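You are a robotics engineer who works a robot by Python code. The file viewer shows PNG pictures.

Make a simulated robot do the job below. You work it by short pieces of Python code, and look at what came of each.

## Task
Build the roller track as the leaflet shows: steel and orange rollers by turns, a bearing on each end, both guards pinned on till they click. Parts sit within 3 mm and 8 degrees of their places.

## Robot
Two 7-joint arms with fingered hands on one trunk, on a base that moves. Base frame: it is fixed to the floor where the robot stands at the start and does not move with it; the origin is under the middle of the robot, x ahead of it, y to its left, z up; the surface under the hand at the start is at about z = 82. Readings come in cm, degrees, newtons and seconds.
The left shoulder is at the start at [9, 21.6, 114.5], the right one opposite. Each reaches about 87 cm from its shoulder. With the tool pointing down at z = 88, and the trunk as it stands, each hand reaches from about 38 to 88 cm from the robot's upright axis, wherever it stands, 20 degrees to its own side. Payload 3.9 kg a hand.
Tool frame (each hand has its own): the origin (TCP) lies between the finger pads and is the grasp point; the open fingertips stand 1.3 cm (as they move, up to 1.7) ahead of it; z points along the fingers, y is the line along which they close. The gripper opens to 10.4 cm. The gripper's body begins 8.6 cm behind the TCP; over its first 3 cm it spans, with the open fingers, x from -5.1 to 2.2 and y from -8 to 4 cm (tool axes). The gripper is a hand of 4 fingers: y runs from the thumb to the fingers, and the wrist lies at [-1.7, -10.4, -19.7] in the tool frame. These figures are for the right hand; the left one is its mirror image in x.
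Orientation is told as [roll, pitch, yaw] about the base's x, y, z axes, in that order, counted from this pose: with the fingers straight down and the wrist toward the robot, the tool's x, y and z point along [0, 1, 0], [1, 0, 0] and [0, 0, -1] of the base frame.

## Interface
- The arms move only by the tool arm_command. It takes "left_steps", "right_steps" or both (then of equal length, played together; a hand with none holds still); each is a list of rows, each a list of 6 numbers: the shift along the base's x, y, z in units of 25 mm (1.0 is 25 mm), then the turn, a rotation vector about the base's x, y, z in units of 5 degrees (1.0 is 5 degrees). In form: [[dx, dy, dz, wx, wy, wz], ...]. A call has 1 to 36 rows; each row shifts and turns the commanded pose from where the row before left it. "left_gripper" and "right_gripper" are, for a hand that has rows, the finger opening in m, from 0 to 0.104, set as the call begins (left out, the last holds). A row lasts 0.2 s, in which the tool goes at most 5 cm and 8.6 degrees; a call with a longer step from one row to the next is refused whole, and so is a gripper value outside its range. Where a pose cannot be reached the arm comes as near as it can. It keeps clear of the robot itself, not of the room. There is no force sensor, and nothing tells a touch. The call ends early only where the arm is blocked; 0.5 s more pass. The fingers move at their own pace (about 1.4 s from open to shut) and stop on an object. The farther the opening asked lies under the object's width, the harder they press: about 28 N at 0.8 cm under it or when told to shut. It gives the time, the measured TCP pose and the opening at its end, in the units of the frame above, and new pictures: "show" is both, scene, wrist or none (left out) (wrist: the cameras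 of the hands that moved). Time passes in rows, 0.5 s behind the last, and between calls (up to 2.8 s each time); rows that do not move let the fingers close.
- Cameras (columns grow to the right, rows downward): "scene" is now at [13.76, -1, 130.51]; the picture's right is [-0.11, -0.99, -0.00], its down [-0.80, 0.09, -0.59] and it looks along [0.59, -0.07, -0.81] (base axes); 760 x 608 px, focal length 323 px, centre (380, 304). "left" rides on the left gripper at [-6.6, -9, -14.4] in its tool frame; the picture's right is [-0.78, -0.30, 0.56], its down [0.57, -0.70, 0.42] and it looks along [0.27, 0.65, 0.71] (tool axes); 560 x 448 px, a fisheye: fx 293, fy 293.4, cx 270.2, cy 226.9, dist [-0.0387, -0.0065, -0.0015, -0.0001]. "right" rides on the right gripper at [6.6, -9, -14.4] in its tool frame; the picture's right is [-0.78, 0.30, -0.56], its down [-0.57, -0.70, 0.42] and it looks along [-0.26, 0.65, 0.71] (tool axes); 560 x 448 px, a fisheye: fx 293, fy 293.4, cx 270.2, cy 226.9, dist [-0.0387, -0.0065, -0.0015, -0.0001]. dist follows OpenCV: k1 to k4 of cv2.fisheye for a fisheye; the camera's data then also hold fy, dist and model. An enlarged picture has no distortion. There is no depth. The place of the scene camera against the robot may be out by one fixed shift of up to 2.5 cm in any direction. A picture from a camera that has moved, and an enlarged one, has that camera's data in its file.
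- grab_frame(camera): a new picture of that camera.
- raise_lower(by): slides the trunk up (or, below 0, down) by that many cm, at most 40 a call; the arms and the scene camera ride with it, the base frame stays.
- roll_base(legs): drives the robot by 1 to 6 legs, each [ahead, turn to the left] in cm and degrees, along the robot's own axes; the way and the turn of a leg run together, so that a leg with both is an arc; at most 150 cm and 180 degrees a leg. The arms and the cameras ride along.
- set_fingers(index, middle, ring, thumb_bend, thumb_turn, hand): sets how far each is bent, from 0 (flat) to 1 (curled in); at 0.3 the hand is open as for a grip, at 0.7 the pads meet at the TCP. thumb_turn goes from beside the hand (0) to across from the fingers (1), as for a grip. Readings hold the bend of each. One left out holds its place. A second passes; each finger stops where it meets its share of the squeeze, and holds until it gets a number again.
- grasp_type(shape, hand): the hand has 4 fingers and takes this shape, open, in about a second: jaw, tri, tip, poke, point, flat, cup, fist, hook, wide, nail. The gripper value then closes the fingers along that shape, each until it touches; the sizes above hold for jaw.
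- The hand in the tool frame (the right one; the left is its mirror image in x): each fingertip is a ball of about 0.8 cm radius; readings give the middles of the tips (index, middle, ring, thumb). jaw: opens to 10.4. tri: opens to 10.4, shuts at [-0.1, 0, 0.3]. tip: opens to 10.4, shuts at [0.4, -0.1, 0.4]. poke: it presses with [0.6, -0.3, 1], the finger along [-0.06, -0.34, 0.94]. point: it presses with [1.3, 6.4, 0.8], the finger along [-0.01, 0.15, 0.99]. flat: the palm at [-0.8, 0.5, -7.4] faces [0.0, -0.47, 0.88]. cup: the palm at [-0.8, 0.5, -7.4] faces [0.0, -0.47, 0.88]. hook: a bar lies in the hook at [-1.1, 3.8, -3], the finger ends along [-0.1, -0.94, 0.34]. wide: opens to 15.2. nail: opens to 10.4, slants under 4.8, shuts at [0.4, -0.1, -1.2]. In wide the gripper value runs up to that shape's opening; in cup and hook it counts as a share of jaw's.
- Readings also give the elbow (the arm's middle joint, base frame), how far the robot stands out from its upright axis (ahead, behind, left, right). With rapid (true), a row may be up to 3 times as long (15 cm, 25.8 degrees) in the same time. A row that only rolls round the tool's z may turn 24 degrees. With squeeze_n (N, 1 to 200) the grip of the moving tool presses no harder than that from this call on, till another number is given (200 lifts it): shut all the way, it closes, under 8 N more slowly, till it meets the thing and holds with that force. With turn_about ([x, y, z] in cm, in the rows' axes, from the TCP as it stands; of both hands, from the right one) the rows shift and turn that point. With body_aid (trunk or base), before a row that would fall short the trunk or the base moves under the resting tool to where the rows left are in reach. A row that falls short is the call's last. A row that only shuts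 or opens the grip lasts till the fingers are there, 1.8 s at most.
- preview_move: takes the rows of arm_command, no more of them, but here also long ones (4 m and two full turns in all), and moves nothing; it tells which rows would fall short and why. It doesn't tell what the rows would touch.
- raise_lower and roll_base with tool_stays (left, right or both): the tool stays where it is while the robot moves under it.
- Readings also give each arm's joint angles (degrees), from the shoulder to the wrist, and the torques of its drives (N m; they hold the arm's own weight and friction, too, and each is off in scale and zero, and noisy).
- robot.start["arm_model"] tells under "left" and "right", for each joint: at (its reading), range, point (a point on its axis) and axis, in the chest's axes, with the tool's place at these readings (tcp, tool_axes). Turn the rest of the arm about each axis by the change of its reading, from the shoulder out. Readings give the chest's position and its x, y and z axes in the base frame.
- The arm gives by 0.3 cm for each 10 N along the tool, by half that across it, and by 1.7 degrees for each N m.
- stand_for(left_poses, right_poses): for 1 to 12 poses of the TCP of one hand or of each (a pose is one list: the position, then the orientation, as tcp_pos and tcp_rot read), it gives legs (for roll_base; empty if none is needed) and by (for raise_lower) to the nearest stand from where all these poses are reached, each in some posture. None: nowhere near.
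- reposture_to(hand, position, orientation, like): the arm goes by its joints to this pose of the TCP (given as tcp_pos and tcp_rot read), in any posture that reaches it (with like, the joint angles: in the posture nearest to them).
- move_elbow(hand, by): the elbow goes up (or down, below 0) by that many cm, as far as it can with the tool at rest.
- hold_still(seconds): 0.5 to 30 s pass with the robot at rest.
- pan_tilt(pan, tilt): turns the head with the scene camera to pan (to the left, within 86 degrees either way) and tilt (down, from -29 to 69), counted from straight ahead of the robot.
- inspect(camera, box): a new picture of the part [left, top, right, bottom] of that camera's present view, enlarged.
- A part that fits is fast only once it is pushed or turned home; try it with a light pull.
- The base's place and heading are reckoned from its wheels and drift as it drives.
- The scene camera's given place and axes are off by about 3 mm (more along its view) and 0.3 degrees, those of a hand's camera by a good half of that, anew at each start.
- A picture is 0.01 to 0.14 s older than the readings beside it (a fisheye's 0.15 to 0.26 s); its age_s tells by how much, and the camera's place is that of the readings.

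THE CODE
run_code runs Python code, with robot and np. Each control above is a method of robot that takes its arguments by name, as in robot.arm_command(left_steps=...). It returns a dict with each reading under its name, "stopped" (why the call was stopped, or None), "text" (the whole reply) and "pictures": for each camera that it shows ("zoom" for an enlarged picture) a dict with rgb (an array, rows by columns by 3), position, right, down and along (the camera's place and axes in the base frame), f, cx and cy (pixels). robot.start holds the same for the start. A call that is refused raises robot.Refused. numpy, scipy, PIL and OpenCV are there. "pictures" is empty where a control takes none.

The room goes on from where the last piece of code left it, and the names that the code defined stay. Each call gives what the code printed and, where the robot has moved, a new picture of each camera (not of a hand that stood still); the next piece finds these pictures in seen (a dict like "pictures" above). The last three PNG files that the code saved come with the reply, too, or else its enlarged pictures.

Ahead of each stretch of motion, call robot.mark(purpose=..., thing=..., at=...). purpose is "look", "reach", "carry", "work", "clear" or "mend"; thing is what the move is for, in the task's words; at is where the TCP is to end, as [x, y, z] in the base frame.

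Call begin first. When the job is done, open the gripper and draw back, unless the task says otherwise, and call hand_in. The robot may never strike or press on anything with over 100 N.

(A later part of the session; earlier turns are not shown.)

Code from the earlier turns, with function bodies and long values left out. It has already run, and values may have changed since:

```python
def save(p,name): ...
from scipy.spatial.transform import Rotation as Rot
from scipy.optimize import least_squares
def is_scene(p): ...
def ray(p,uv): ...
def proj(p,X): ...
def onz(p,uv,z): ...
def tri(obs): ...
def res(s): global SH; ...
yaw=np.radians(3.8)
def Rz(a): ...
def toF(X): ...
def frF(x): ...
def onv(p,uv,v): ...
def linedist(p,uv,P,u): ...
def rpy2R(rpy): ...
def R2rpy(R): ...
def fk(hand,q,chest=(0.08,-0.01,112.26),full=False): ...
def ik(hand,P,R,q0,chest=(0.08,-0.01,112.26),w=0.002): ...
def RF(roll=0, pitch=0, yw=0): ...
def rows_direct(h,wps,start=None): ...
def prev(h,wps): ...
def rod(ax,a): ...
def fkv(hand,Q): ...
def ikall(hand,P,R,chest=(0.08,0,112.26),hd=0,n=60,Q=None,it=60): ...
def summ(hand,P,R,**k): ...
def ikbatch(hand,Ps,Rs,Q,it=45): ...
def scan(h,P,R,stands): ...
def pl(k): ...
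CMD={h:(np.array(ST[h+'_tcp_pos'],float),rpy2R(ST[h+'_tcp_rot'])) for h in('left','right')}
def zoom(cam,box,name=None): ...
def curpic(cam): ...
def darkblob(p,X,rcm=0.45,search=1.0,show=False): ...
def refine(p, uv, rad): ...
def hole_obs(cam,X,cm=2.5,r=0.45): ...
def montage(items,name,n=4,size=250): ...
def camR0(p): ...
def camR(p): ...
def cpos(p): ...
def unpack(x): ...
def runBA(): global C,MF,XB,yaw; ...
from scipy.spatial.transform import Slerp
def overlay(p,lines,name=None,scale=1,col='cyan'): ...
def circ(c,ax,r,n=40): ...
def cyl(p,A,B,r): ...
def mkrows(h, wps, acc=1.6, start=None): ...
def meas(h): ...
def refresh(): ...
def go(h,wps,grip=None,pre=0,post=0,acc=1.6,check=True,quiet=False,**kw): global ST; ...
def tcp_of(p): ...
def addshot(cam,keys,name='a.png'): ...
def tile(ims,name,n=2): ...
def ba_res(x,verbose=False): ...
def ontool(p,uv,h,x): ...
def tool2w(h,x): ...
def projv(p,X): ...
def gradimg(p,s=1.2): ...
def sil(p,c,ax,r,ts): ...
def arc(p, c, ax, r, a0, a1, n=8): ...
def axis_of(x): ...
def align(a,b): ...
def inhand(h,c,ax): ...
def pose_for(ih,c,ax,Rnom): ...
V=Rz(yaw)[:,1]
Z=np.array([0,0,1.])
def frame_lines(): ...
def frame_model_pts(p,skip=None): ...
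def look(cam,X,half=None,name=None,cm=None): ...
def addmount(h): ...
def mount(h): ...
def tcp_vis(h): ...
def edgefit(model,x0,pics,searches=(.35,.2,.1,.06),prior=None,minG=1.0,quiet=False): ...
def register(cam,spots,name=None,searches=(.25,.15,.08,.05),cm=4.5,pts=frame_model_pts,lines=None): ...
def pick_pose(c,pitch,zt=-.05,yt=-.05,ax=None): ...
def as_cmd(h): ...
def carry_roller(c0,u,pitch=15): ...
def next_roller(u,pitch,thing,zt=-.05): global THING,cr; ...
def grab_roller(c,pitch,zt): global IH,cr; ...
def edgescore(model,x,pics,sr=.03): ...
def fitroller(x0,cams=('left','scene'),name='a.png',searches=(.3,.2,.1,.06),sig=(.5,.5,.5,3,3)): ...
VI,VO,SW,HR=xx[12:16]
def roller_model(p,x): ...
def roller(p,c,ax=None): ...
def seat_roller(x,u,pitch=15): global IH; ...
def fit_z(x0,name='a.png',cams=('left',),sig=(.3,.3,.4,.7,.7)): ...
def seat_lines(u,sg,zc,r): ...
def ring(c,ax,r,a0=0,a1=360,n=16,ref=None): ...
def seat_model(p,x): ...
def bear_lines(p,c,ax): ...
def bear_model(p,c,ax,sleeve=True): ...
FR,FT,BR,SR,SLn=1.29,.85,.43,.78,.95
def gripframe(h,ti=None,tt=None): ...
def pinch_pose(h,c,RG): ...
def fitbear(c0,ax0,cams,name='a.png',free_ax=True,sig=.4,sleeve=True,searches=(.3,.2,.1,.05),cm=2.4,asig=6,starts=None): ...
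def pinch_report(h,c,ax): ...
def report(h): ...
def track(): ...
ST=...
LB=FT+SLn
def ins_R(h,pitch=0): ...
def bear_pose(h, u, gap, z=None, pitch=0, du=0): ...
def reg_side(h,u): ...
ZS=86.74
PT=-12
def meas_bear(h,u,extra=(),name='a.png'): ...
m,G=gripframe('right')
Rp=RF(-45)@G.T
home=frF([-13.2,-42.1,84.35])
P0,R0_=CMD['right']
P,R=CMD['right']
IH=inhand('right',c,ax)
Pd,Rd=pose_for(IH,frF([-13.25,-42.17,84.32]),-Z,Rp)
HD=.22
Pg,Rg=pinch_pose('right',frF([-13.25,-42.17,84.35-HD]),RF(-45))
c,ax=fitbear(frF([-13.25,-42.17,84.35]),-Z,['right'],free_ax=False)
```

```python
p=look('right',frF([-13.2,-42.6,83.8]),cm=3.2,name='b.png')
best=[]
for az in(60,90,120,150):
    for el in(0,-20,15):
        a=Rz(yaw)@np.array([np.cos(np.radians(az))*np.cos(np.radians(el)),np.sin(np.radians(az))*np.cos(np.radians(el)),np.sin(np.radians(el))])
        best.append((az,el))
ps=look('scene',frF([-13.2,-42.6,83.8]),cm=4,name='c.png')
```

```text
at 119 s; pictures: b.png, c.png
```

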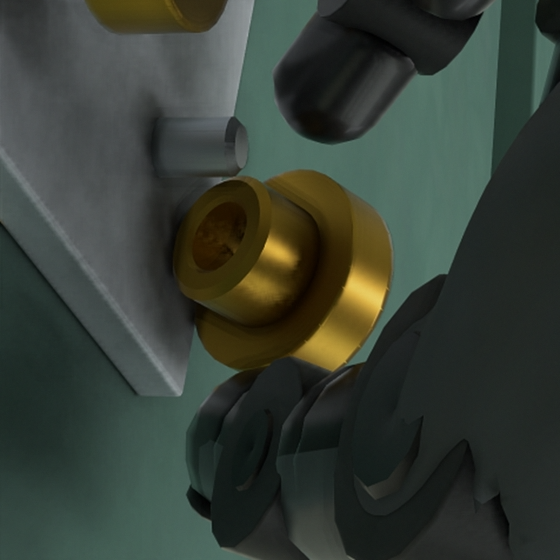

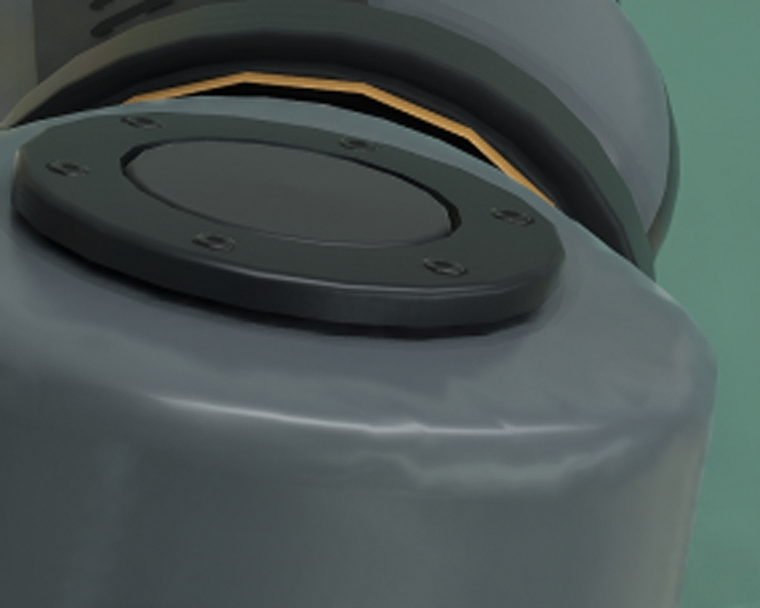

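```python
def bear_model2(p,c,ax):
    X=[];T=[]; facing=(cpos(p)-c)@ax<0
    if facing: return bear_model(p,c,ax)
    parts=[sil(p,c,ax,FR,np.linspace(.15,FT-.15,4)),arc(p,c+.02*ax,ax,FR-.02,-80,80,12),ring(c+FT*ax,ax,FR-.01,n=24),sil(p,c,ax,SR,np.linspace(FT+.4,LB-.15,3)),arc(p,c+(LB-.06)*ax,ax,SR-.02,110,250,8),ring(c+LB*ax,ax,BR,n=12)]
    for a,b in parts: X+=a;T+=b
    return X,T
def azel(az,el): return Rz(yaw)@np.array([np.cos(np.radians(az))*np.cos(np.radians(el)),np.sin(np.radians(az))*np.cos(np.radians(el)),np.sin(np.radians(el))])
def f0(x):
    a=azel(x[3],x[4]); c=frF(x[:3])
    return np.r_[proj(p,c+LB*a)-[220,237],proj(p,c+FT*a)-[276,270],(np.linalg.norm(c-cpos(p))-18.2)*5]
s=least_squares(f0,[-13,-43,83.8,90,-10]); print(s.x)
res_=[]
for dd in(-.6,0,.6):
    x0=s.x.copy(); los=Rz(yaw).T@(frF(x0[:3])-cpos(p)); x0[:3]+=dd*los/np.linalg.norm(los)
    md=lambda p,x:bear_model2(p,frF(x[:3]),azel(x[3],x[4]))
    x=edgefit(md,x0,[p],(.3,.2,.1,.05),minG=.4,quiet=True); res_.append((edgescore(md,x,[p]),x)); print(res_[-1])
x=max(res_,key=lambda r:r[0])[1]; cb,ab=frF(x[:3]),azel(x[3],x[4])
P,R=CMD['right']; t=np.array(ST['right_fingertips']); print('tips',toF(P+R@t[0]),toF(P+R@t[3]))
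overlay(p,bear_lines(p,cb,ab),'a.png',1.5)
print('plate corner',toF(onz(p,(183,394),82.53)),toF(onz(p,(235,100),82.53)),toF(onz(p,(10,155),82.53)),'peg',toF(onz(p,(162,148),82.53)))
print('lowest flange',min(q[2] for q in circ(cb,ab,FR)+circ(cb+FT*ab,ab,FR)),'lowest sleeve',min(q[2] for q in circ(cb+LB*ab,ab,SR)))
```

```text
[-13.76 -42.33  84.37  91.45 -26.63]
(np.float64(52.869399432098994), array([-13.08, -43.49,  83.84,  94.78, -22.77]))
(np.float64(56.16457362215243), array([-13.16, -43.42,  83.91,  92.57, -24.97]))
(np.float64(56.112977354294095), array([-13.16, -43.43,  83.91,  92.48, -25.  ]))
tips [-10.89 -42.23  84.03] [-15.69 -42.17  84.04]
plate corner [-14.61 -43.23  82.53] [-10.45 -43.2   82.53] [-14.57 -37.6   82.53] peg [-12.47 -41.05  82.53]
lowest flange 82.38676479414183 lowest sleeve 82.44768625023914
at 119 s; pictures: a.png
```

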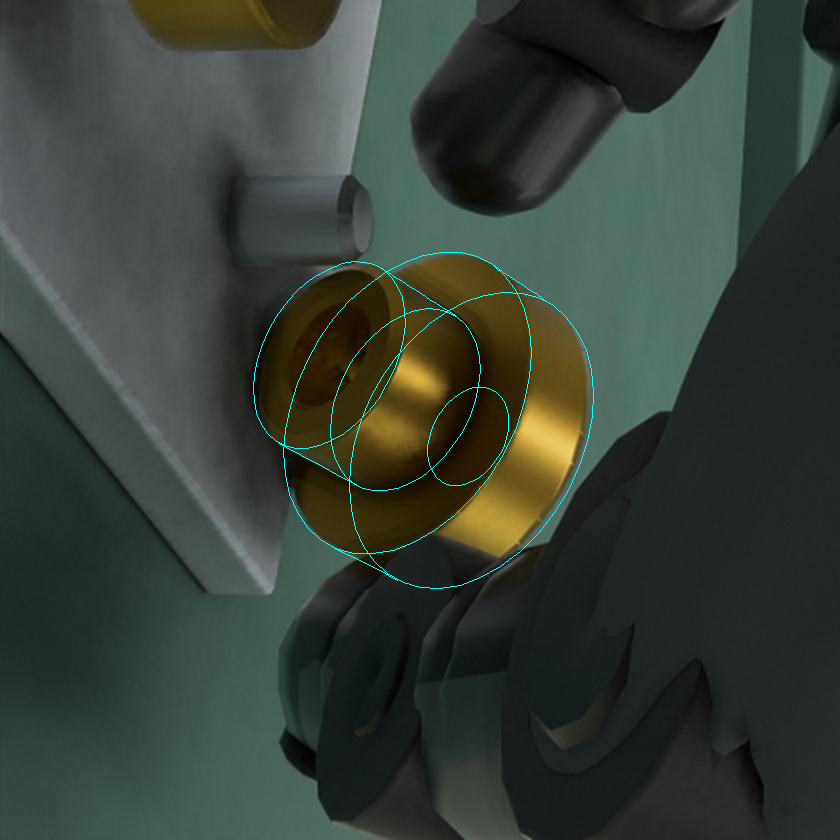

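```python
def grip_R(h,ax,Rnom):
    # grip frame whose nominal bearing axis is turned onto ax
    s=1 if h=='right' else -1; a=Rnom@np.array([s*np.sin(np.pi/4),0,np.cos(np.pi/4)]); return align(a,ax)@Rnom
RG=grip_R('right',ab,RF(20))
Pg,Rg=pinch_pose('right',cb+HD*ab,RG)
robot.mark(purpose='mend',thing='first right bearing (tipped over)',at=Pg.tolist())
m,G=gripframe('right'); P0,R0_=CMD['right']; mid=P0+R0_@m
wp=[]
for t in(.25,.5,.75,1):
    Rt=Slerp([0,1],Rot.from_matrix([R0_@G,RG]))(t).as_matrix(); wp.append((*pinch_pose('right',mid+(cb+HD*ab+.5*Z-mid)*t+.6*np.sin(np.pi*t)*Z,Rt),3.5,1))
go('right',wp,grip=3.5,post=2)
def fit_any(c0,a0,cams,name='a.png'):
    global bear_model
    old=bear_model
    def bm(p,c,ax,sleeve=True): return old(p,c,ax,sleeve)
    return fitbear(c0,a0,cams,name=name)
refresh(); as_cmd('right'); c,ax=fitbear(cb,ab,['right']); pinch_report('right',c,ax)
look('scene',cb,cm=4,name='b.png')
```

```text
right F [-13.27 -43.94  84.58] err [-0.09 -0.19  0.07] [ 0.05 -0.27  0.07] w 3.16 stop None t 122.3 chest 119.14 29.6
  q [-9.5, 81.7, -14.0, 112.6, 70.4, -33.6, 37.0] tq [10.21, 9.04, 7.24, 2.07, -1.33, 0.72, 0.0] tips [0.9, 2.36, 0.42] [0.01, -2.62, 0.29]
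score [58, 58, 58, 58, 58, 57, 57] face [-13.06 -43.56  83.73] axis [-0.032, 0.882, -0.469]
depth of tips -0.03 0.13 mid off (F) [-0.11  0.34  0.6 ] axis in tool [ 0.65 -0.17  0.74] face in tool [-0.06  0.13  0.8 ]
at 122 s; pictures: scene, right, a.png, b.png
```

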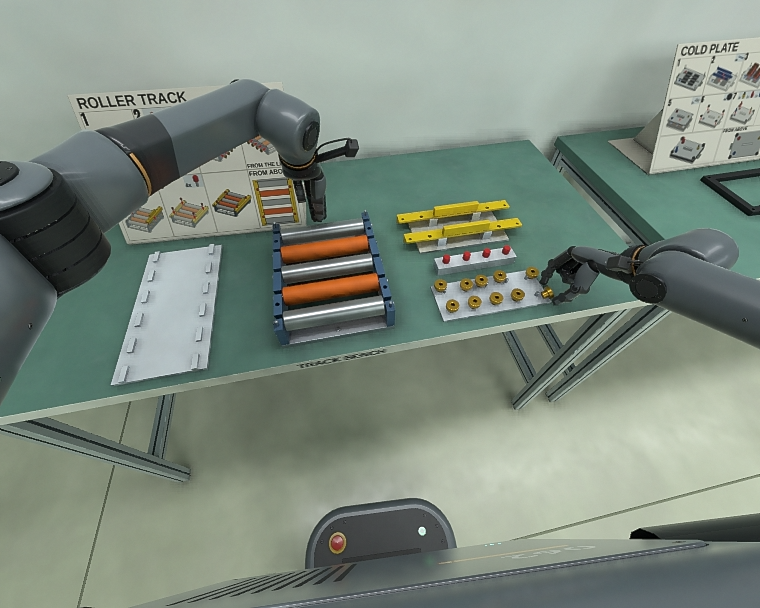

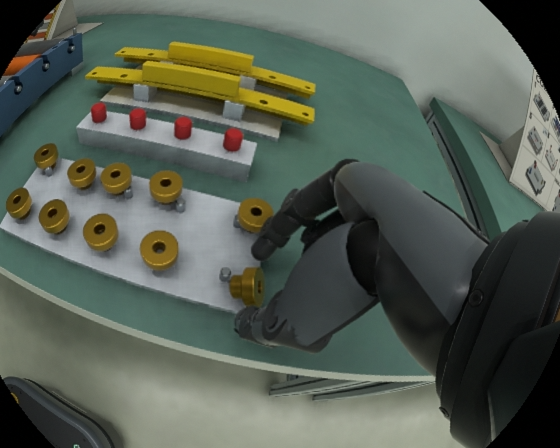

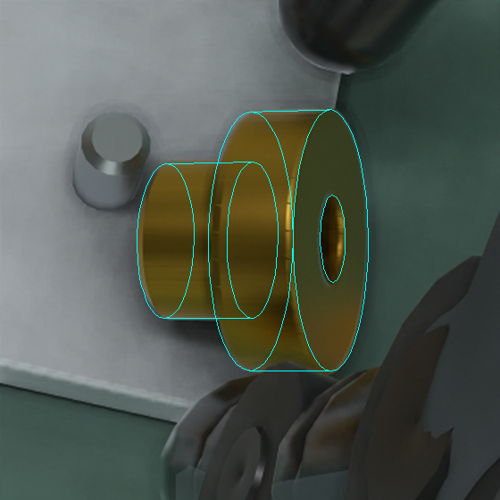

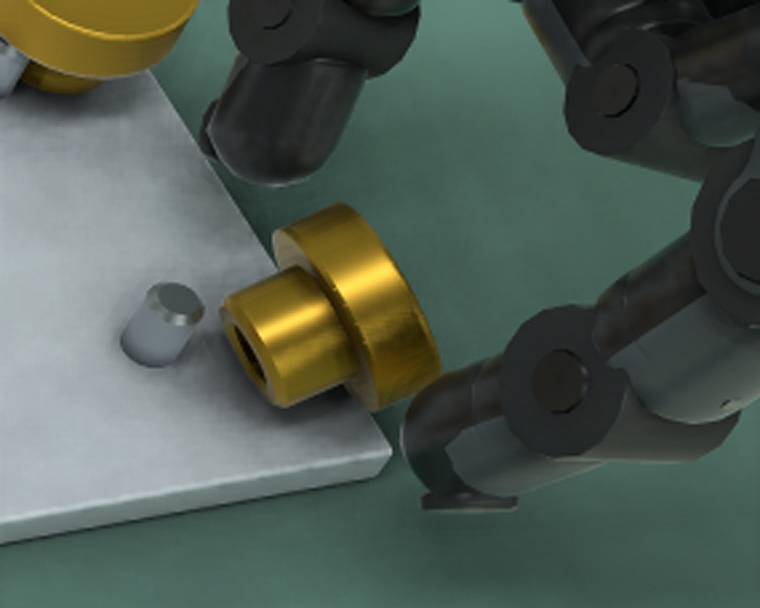

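```python
HD=.25
cb,ab=c,ax
RG=grip_R('right',ab,RF(18))
Pg,Rg=pinch_pose('right',cb+HD*ab,RG)
go('right',[(Pg,Rg,.6)],post=2)
refresh(); as_cmd('right'); c,ax=fitbear(cb,ab,['right']); pinch_report('right',c,ax)
m,G=gripframe('right'); P,R=CMD['right']; off=P+R@m-(c+HD*ax); print('off',Rz(yaw).T@off,off@ax)
```

```text
right F [-13.11 -44.01  83.9 ] err [-0.03 -0.15  0.08] [-0.2  -0.11  0.07] w 3.17 stop None t 123.4 chest 119.14 29.6
  q [-9.1, 80.2, -15.5, 113.1, 62.3, -34.7, 41.2] tq [9.04, 9.61, 7.35, 2.61, -1.3, 0.89, -0.01] tips [0.91, 2.47, 0.36] [0.01, -2.62, 0.29]
score [61, 61, 61, 61, 61, 61, 61] face [-13.15 -43.56  83.98] axis [-0.025, 0.888, -0.46]
depth of tips 0.25 0.48 mid off (F) [ 0.09  0.22 -0.37] axis in tool [ 0.69 -0.18  0.7 ] face in tool [ 0.31 -0.14 -0.07]
off [ 0.1  -0.   -0.26] 0.11274710979804417
at 123 s; pictures: scene, right, a.png
```

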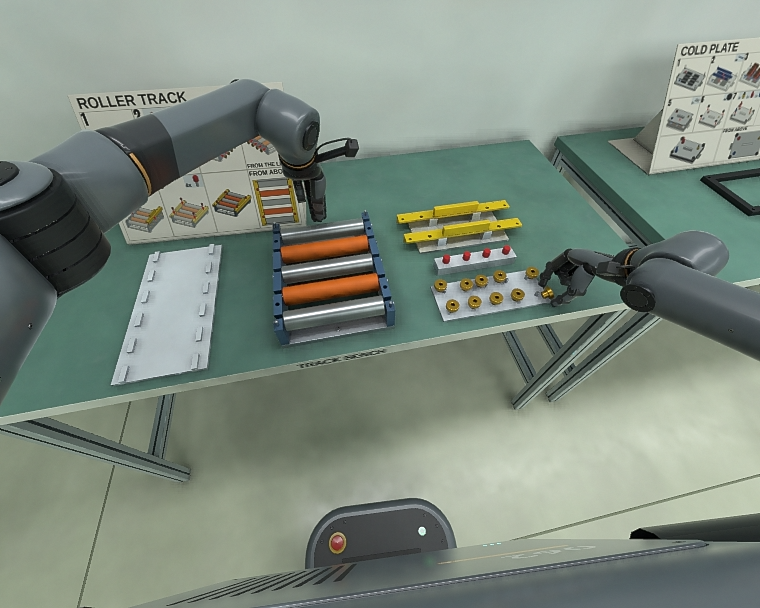

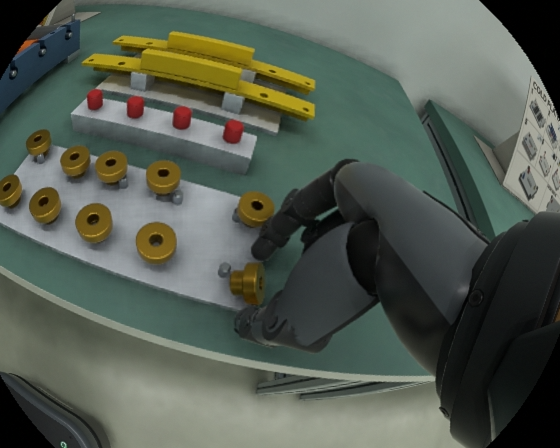

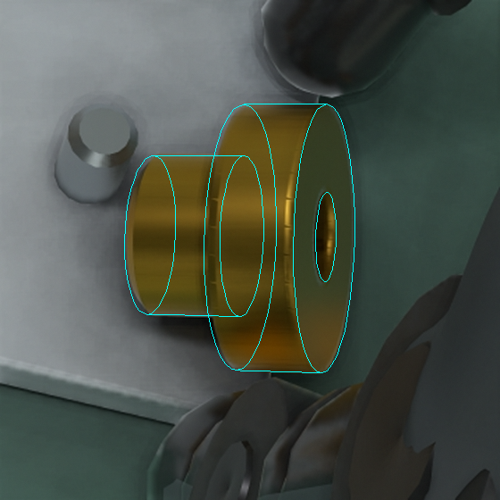

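```python
cb,ab=c-.03*Z,ax
Pg,Rg=pinch_pose('right',cb+.22*ab,grip_R('right',ab,RF(18)))
go('right',[(Pg,Rg,.4)],post=1,quiet=True)
go('right',[],grip=0,post=5,squeeze_n=6)
refresh(); as_cmd('right'); c,ax=fitbear(cb,ab,['right']); pinch_report('right',c,ax)
look('scene',cb,cm=4,name='b.png')
```

```text
right F [-13.34 -44.07  84.07] err [-0.16 -0.19  0.01] [-0.02  0.11 -0.01] w 1.83 stop None t 126.1 chest 119.14 29.6
  q [-10.0, 80.6, -14.7, 113.3, 63.4, -34.1, 41.3] tq [10.41, 9.34, 7.51, 2.8, -1.36, 0.86, 0.05] tips [0.81, 1.62, 0.39] [-0.14, -1.8, 0.28]
score [49, 49, 49, 49, 49, 49, 49] face [-13.07 -43.53  84.  ] axis [-0.081, 0.863, -0.499]
depth of tips 0.11 0.22 mid off (F) [-0.09  0.17 -0.15] axis in tool [ 0.64 -0.23  0.74] face in tool [0.33 0.04 0.16]
at 126 s; pictures: scene, right, a.png, b.png
```

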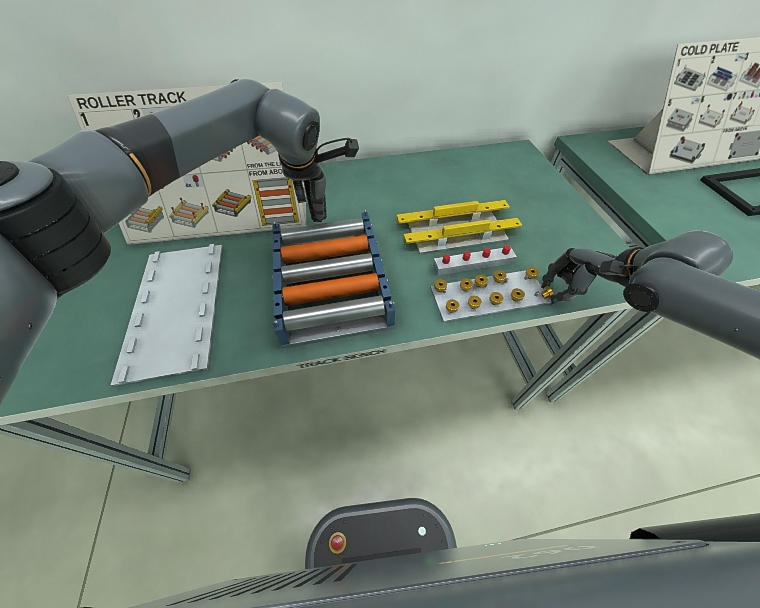

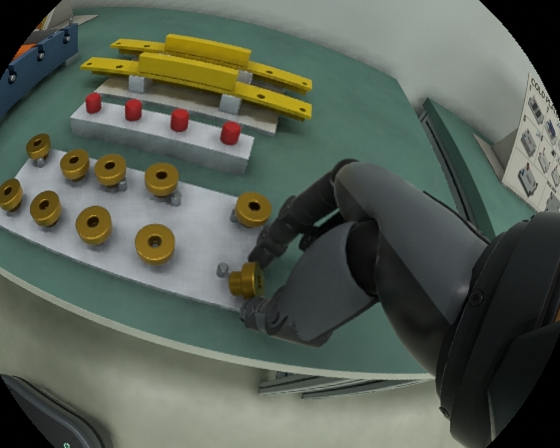

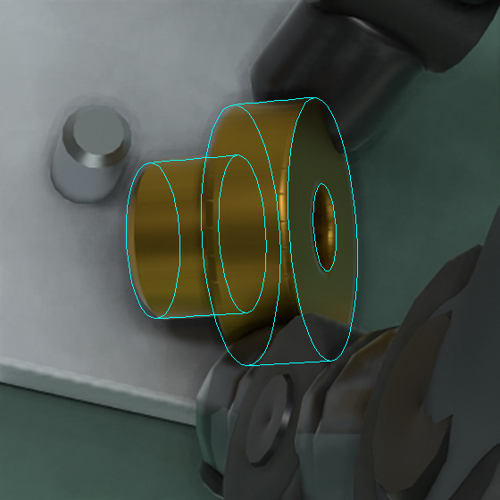

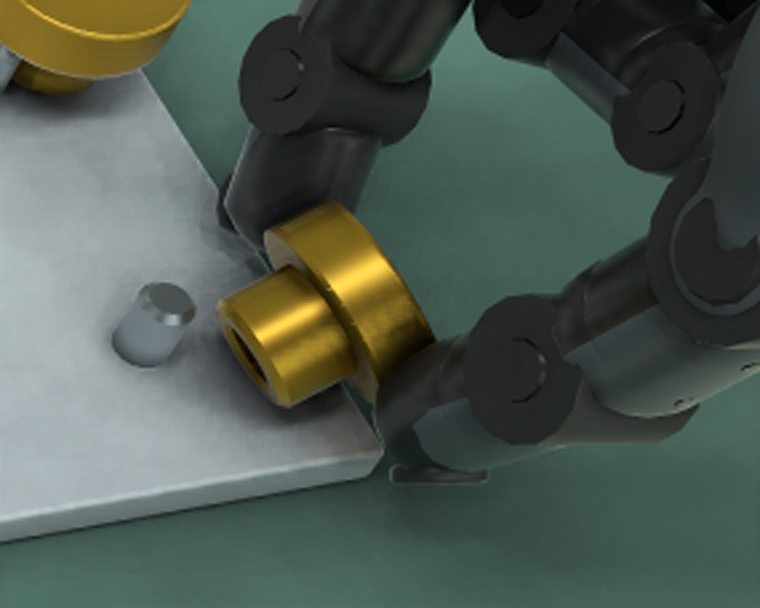

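```python
IH=inhand('right',c,ax)
robot.mark(purpose='carry',thing='first right bearing',at=bear_pose('right',11.2,-.5,pitch=PT)[0].tolist())
P0,R0_=CMD['right']
go('right',[(P0+2*Z,R0_,.8)],post=2)
refresh(); as_cmd('right'); P,R=CMD['right']; c,ax=fitbear(P+R@IH[0],R@IH[1],['right']); pinch_report('right',c,ax)
```

```text
right F [-13.18 -44.11  85.98] err [-0.   -0.23 -0.08] [-0.02  0.11 -0.01] w 1.83 stop None t 127.4 chest 119.14 29.6
  q [-11.6, 83.5, -11.5, 115.1, 66.1, -34.7, 41.8] tq [9.35, 9.48, 7.6, 2.37, -1.24, 0.82, -0.04] tips [0.81, 1.62, 0.39] [-0.14, -1.8, 0.28]
score [50, 50, 50, 50, 50, 50, 50] face [-13.06 -43.53  85.98] axis [-0.082, 0.865, -0.494]
depth of tips 0.1 0.21 mid off (F) [-0.1   0.17 -0.13] axis in tool [ 0.64 -0.23  0.73] face in tool [0.33 0.06 0.18]
at 127 s; pictures: scene, right, a.png
```

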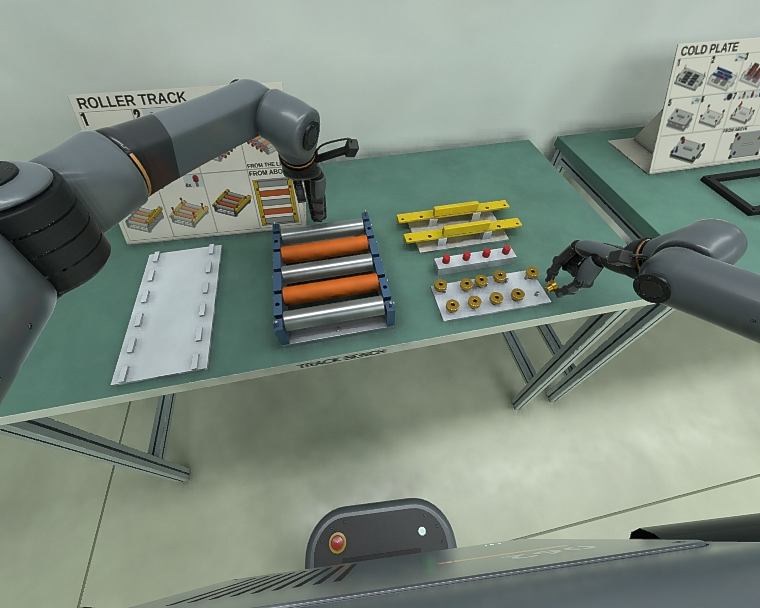

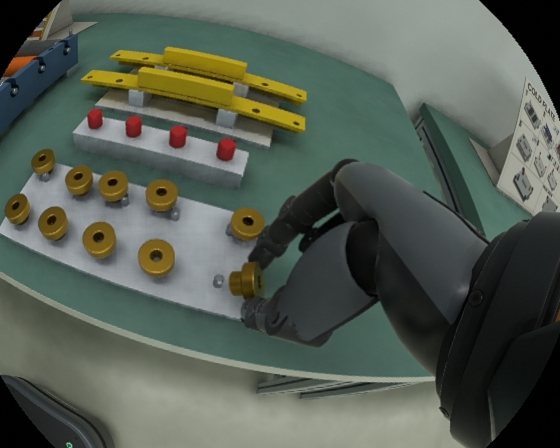

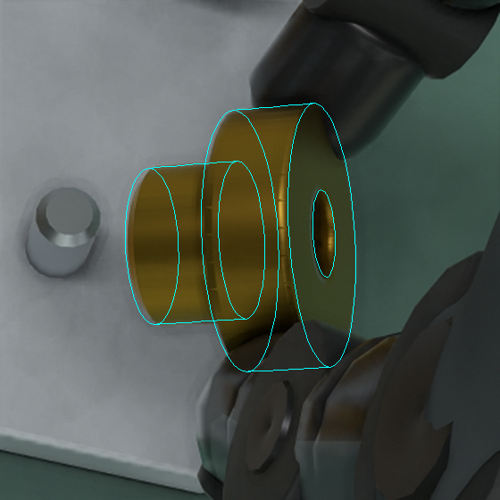

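```python
IH=inhand('right',c,ax); PT=-18
P0,R0_=CMD['right']
go('right',[(P0+6.5*Z,R0_,3,4),(*bear_pose('right',11.2,2.2,92.5,pitch=PT),3.5,3),(*bear_pose('right',11.25,1.0,pitch=PT),1.8)],acc=1.0,post=2)
c,ax=meas_bear('right',11.2,['left'])
```

```text
right F [ 11.11 -13.95  86.57] err [-0.03 -0.13 -0.02] [-0.05 -0.13  0.1 ] w 1.83 stop None t 131.7 chest 119.12 29.6
  q [31.5, 30.7, -37.2, 79.6, 44.7, -21.8, 54.7] tq [20.3, 3.31, 5.39, 7.03, -1.33, 1.34, -0.01] tips [0.81, 1.62, 0.39] [-0.06, -1.93, 0.31]
fit n 124 median 0.003 inliers 1.0
right d [ 0.05  0.02 -0.02  0.06  0.02 -0.01]
fit n 152 median 0.003 inliers 1.0
scene d [ 0.04  0.05 -0.02  0.02  0.01  0.04]
fit n 136 median 0.003 inliers 1.0
left d [ 0.08  0.18 -0.19 -0.03  0.03 -0.04]
score [126, 125, 125, 125, 125, 125, 124] face [ 11.28 -13.53  86.68] axis [0.045, 0.998, -0.047]
SLEEVE END du 0.16 dz -0.14 gap 1.04 inhand (array([0.26, 0.09, 0.19]), array([ 0.6 , -0.2 ,  0.77]))
at 132 s; pictures: scene, right, a.png
```

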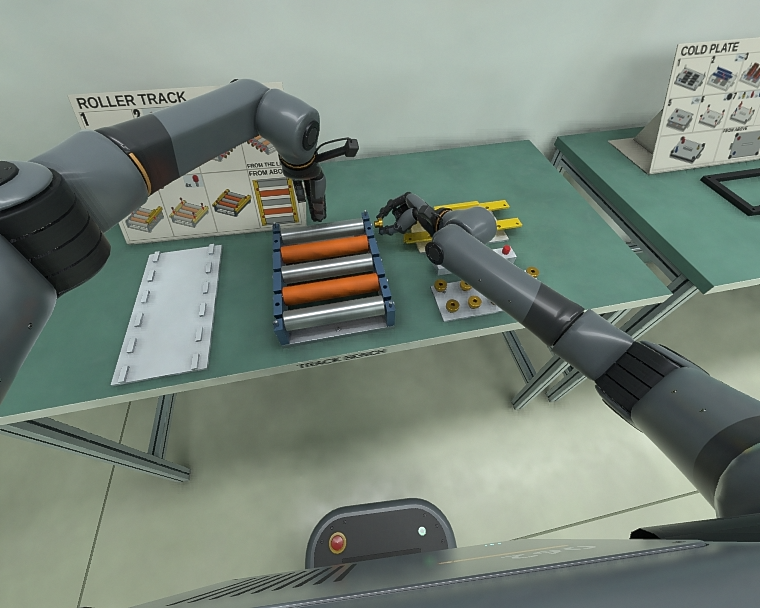

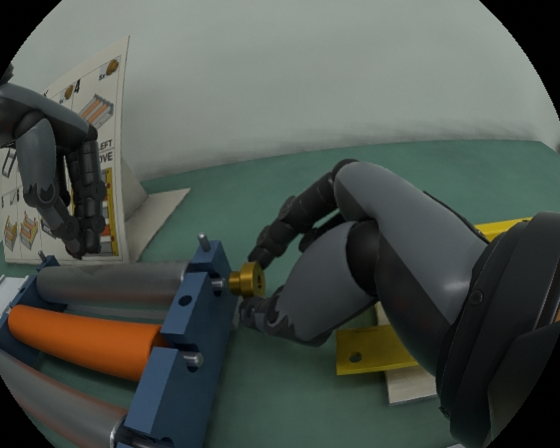

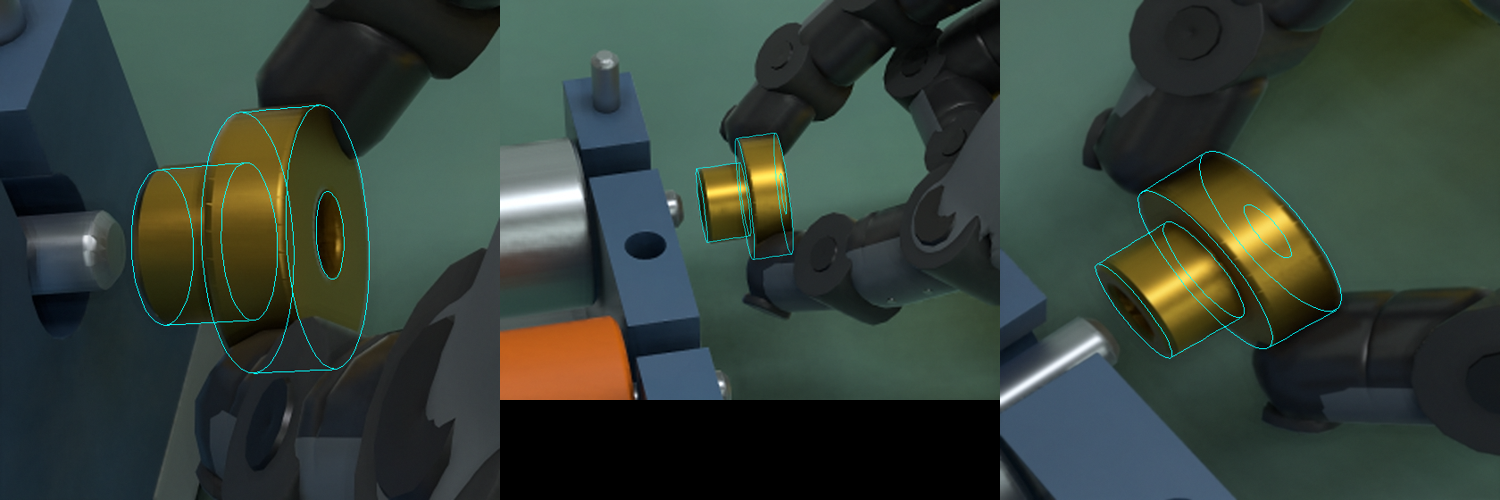

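```python
IH=inhand('right',c,ax)
robot.mark(purpose='work',thing='first right bearing',at=bear_pose('right',11.2,-.55,pitch=PT)[0].tolist())
go('right',[(*bear_pose('right',11.19,.72,86.77,pitch=PT),.5,.08),(*bear_pose('right',11.19,-.55,86.79,pitch=PT),.3)],acc=.4,post=2)
c,ax=meas_bear('right',11.2,['left'])
```

```text
right F [ 11.14 -12.44  86.59] err [ 0.08 -0.2  -0.1 ] [-0.13 -0.17  0.16] w 1.82 stop None t 134.0 chest 119.12 29.6
  q [33.9, 31.9, -40.4, 78.4, 53.6, -18.9, 50.5] tq [21.16, 3.23, 5.53, 7.2, -1.07, 1.3, -0.02] tips [0.81, 1.62, 0.39] [-0.12, -1.76, 0.3]
fit n 123 median 0.003 inliers 1.0
right d [-0.    0.08 -0.03  0.02  0.03  0.01]
fit n 152 median 0.003 inliers 1.0
scene d [ 0.04  0.03 -0.01  0.04  0.01  0.05]
fit n 134 median 0.003 inliers 1.0
left d [ 0.06  0.19 -0.13 -0.01  0.02 -0.04]
score [101, 101, 100, 100, 100, 99, 99] face [ 11.22 -12.02  86.79] axis [-0.0, 0.999, -0.032]
SLEEVE END du 0.01 dz -0.01 gap -0.47 inhand (array([0.21, 0.13, 0.14]), array([ 0.58, -0.2 ,  0.79]))
at 134 s; pictures: scene, right, a.png
```

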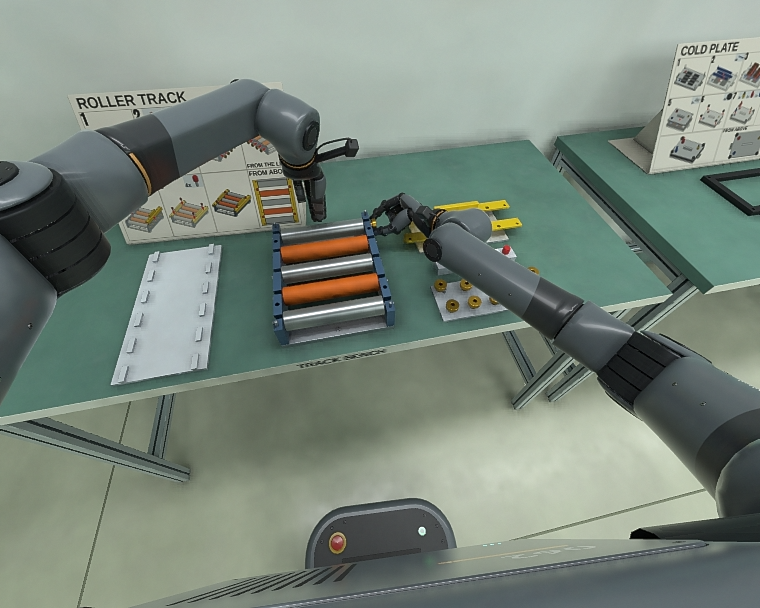

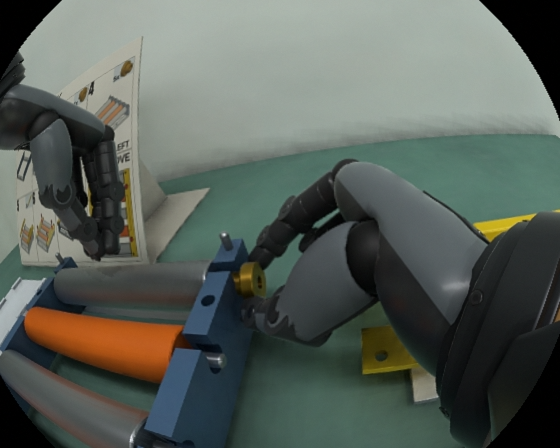

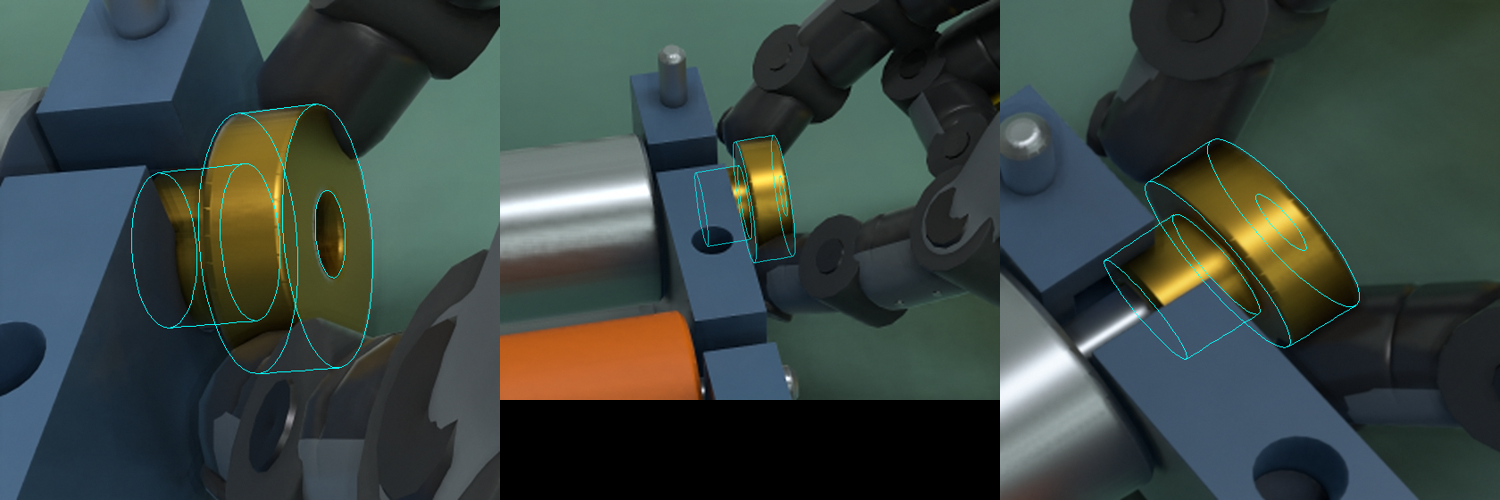

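```python
def press_pose(h,u,v_out,pitch):
    # v_out: how far the middle of the closed tips stands outside the rail's outer face
    s=1 if h=='right' else -1; R=ins_R(h,pitch); return frF([u,-s*(VO+v_out),ZS+.02])-R@np.array([.35*s,-.05,.35]),R
go('right',[],grip=3.1,post=1,quiet=True)
P0,R0_=CMD['right']
go('right',[(P0-.9*V,R0_,.8,.4),(*press_pose('right',11.2,2.65,PT),.8)],quiet=True)
go('right',[],grip=.3,post=1,squeeze_n=25)
refresh(); reg_side('right',11.2); c,ax=fitbear(frF([11.2,-12.02,86.77]),V,['right','scene'],name='b.png',sleeve=False)
P0,R0_=CMD['right']; t=np.array(ST['right_fingertips']); print(toF(P0+R0_@t[0]),toF(P0+R0_@t[3]))
```

```text
right F [ 11.1  -13.89  86.64] err [-0.06 -0.05 -0.1 ] [0.14 0.13 0.06] w 0.17 stop None t 138.6 chest 119.12 29.6
  q [33.8, 32.5, -39.5, 79.5, 47.5, -23.1, 52.2] tq [20.1, 3.86, 5.86, 6.46, -1.31, 1.19, 0.01] tips [0.77, 0.77, 0.37] [-0.05, -1.07, 0.34]
fit n 100 median 0.002 inliers 1.0
right d [-0.04  0.14  0.07 -0.01 -0.03  0.08]
fit n 152 median 0.003 inliers 1.0
scene d [ 0.05  0.06 -0.01  0.01  0.01  0.04]
score [79, 79, 79, 79, 79, 79, 47] face [ 11.29 -12.    86.6 ] axis [-0.063, 0.994, 0.085]
[ 12.   -13.19  87.2 ] [ 10.21 -13.44  86.29]
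at 139 s; pictures: scene, right, b.png
```

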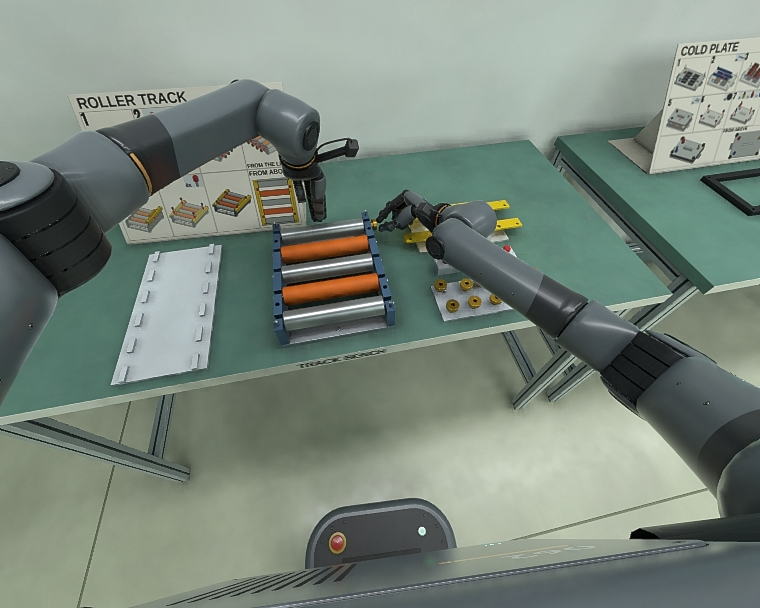

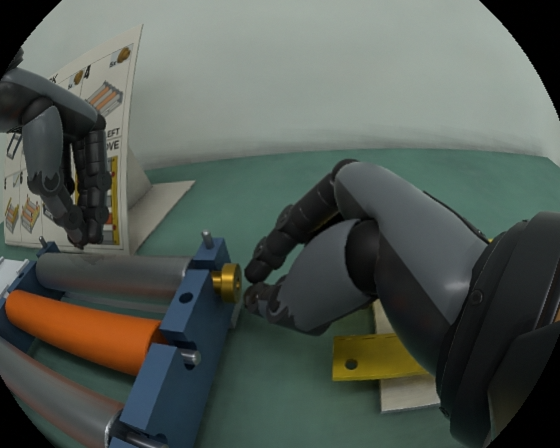

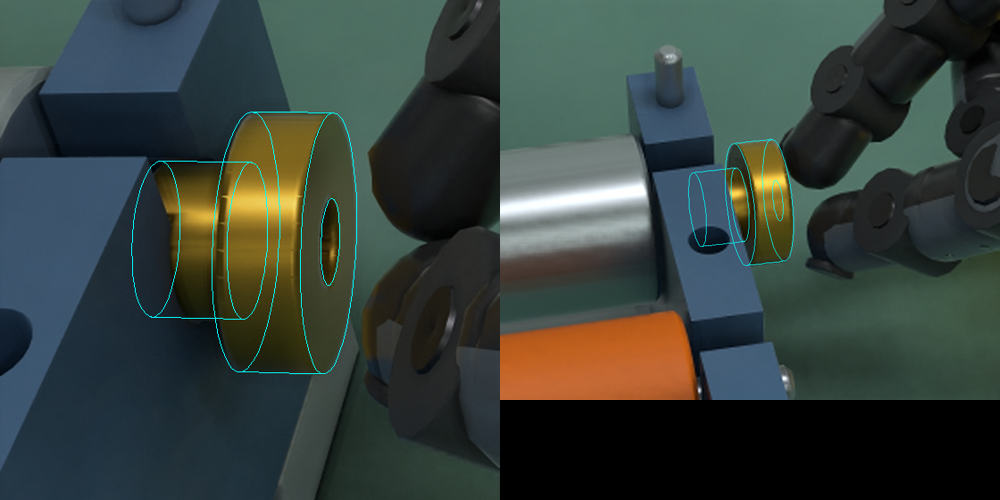

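```python
go('right',[(*press_pose('right',11.25,1.05,PT),.35)],acc=.4,post=2)
refresh(); reg_side('right',11.2); c,ax=fitbear(frF([11.2,-11.6,86.76]),V,['right','scene'],name='b.png',sleeve=False)
look('left',frF([11.2,-11,86.8]),cm=2.4,name='a.png')
```

```text
right F [ 11.14 -12.96  86.72] err [-0.07 -0.72 -0.02] [ 0.14  0.13 -0.34] w 0.42 stop None t 140.5 chest 119.24 29.6
  q [33.4, 30.3, -38.7, 79.3, 43.8, -24.1, 54.0] tq [21.08, -0.01, 4.13, 9.78, -0.63, 1.64, 0.07] tips [0.77, 0.77, 0.37] [0.0, -1.12, 0.35]
fit n 122 median 0.003 inliers 1.0
right d [-0.01  0.02  0.2   0.01 -0.01  0.13]
fit n 152 median 0.003 inliers 1.0
scene d [ 0.04  0.05 -0.02  0.02  0.01  0.04]
Traceback (most recent call last):
  File "code72", line 18, in fitbear
    x=edgefit(model,s,pics,searches,prior=lambda x:x/sg,minG=.4,quiet=True); best.append((edgescore(model,x,pics),x))
  File "code35", line 27, in edgefit
    x=least_squares(f,x,max_nfev=25).x
      ~~~~~~~~~~~~~^^^^^^^^^^^^^^^^^
  File "code35", line 25, in f
    r=raw(x); r=np.sign(r)*np.sqrt(np.log1p((r/fs)**2))*.5
  File "code35", line 22, in raw
    X=np.array(model(p,x)[0]); o.append((((projv(p,X)[0]-q)*n).sum(1)/sc)[ok])
                                           ~~~~~~~~~~~~~^~
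ValueError: operands could not be broadcast together with shapes (50,2) (38,2)
at 140 s; pictures: scene, right, 859_zoom.png, 860_zoom.png, 861_zoom.png
```

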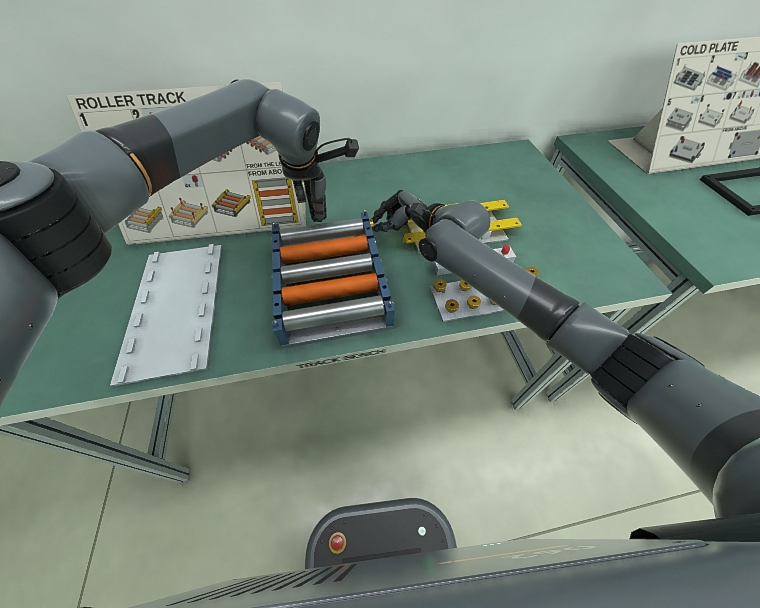

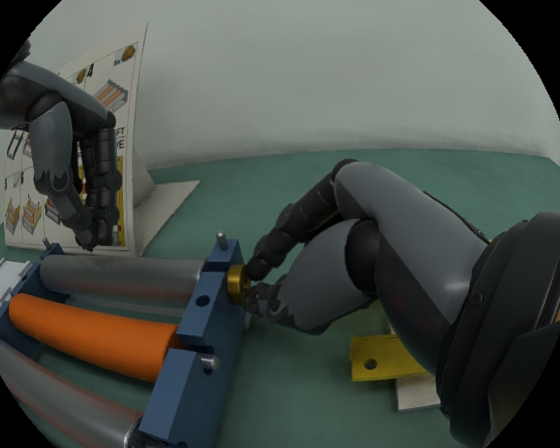

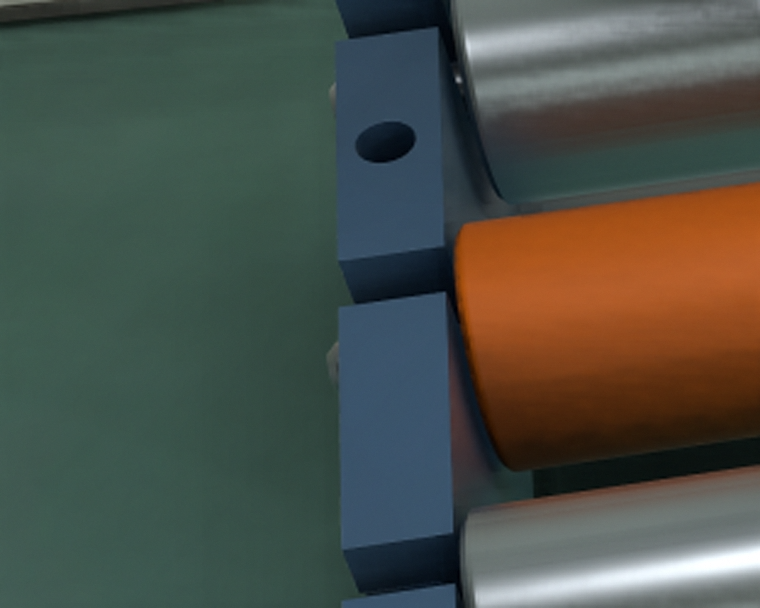

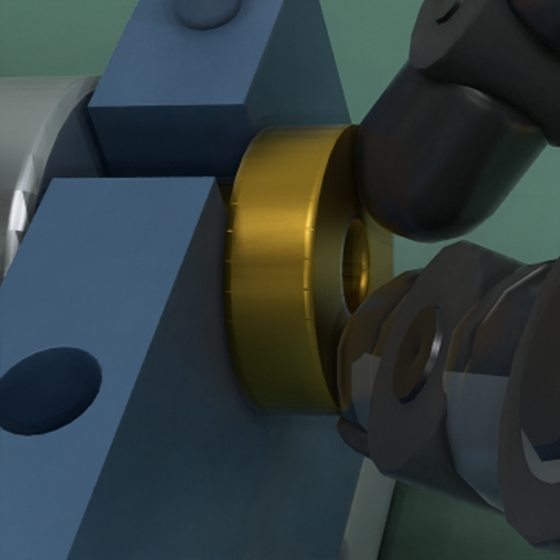

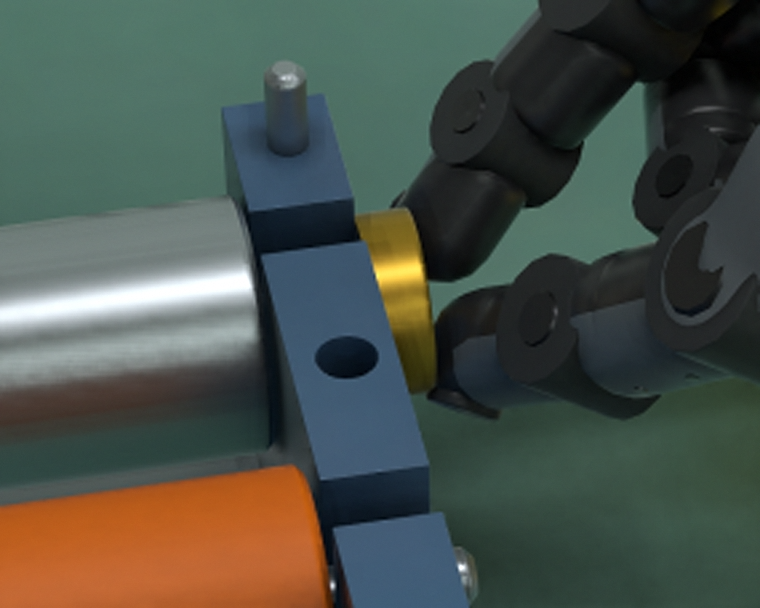

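```python
def bear_model(p,c,ax,sleeve=True):
    X=[];T=[]; facing=p.setdefault('_facing',(cpos(p)-c)@ax<0)
    parts=[sil(p,c,ax,FR,np.linspace(.15,FT-.15,5))]
    if facing: parts+=[arc(p,c+.02*ax,ax,FR-.02,105,255,14),arc(p,c+(FT-.02)*ax,ax,FR-.02,-75,75,14),ring(c,ax,BR,n=12)]
    else: parts+=[arc(p,c+.02*ax,ax,FR-.02,-75,75,14),arc(p,c+(FT-.02)*ax,ax,FR-.02,105,255,14)]
    if sleeve:
        parts+=[sil(p,c,ax,SR,np.linspace(FT+SLn-.45,FT+SLn-.15,3))]
        parts+=[arc(p,c+(FT+SLn)*ax,ax,SR-.05,-60,60,8) if facing else arc(p,c+(FT+SLn)*ax,ax,SR-.05,120,240,8)]
    for a,b in parts: X+=a;T+=b
    return X,T
import io,contextlib
def silent(f,*a,**k):
    with contextlib.redirect_stdout(io.StringIO()): return f(*a,**k)
silent(register,'left',[(11,-10,88.3),(5,-10,88.3),(-1,-10,88.3),(8,10,88.3)])
c,ax=fitbear(frF([11.2,-11.6,86.76]),V,['right','scene','left'],name='b.png',sleeve=False)
```

```text
score [77, 77, 77, 77, 77, 73, 73] face [ 11.23 -11.52  86.7 ] axis [-0.004, 1.0, -0.002]
at 140 s; pictures: b.png
```

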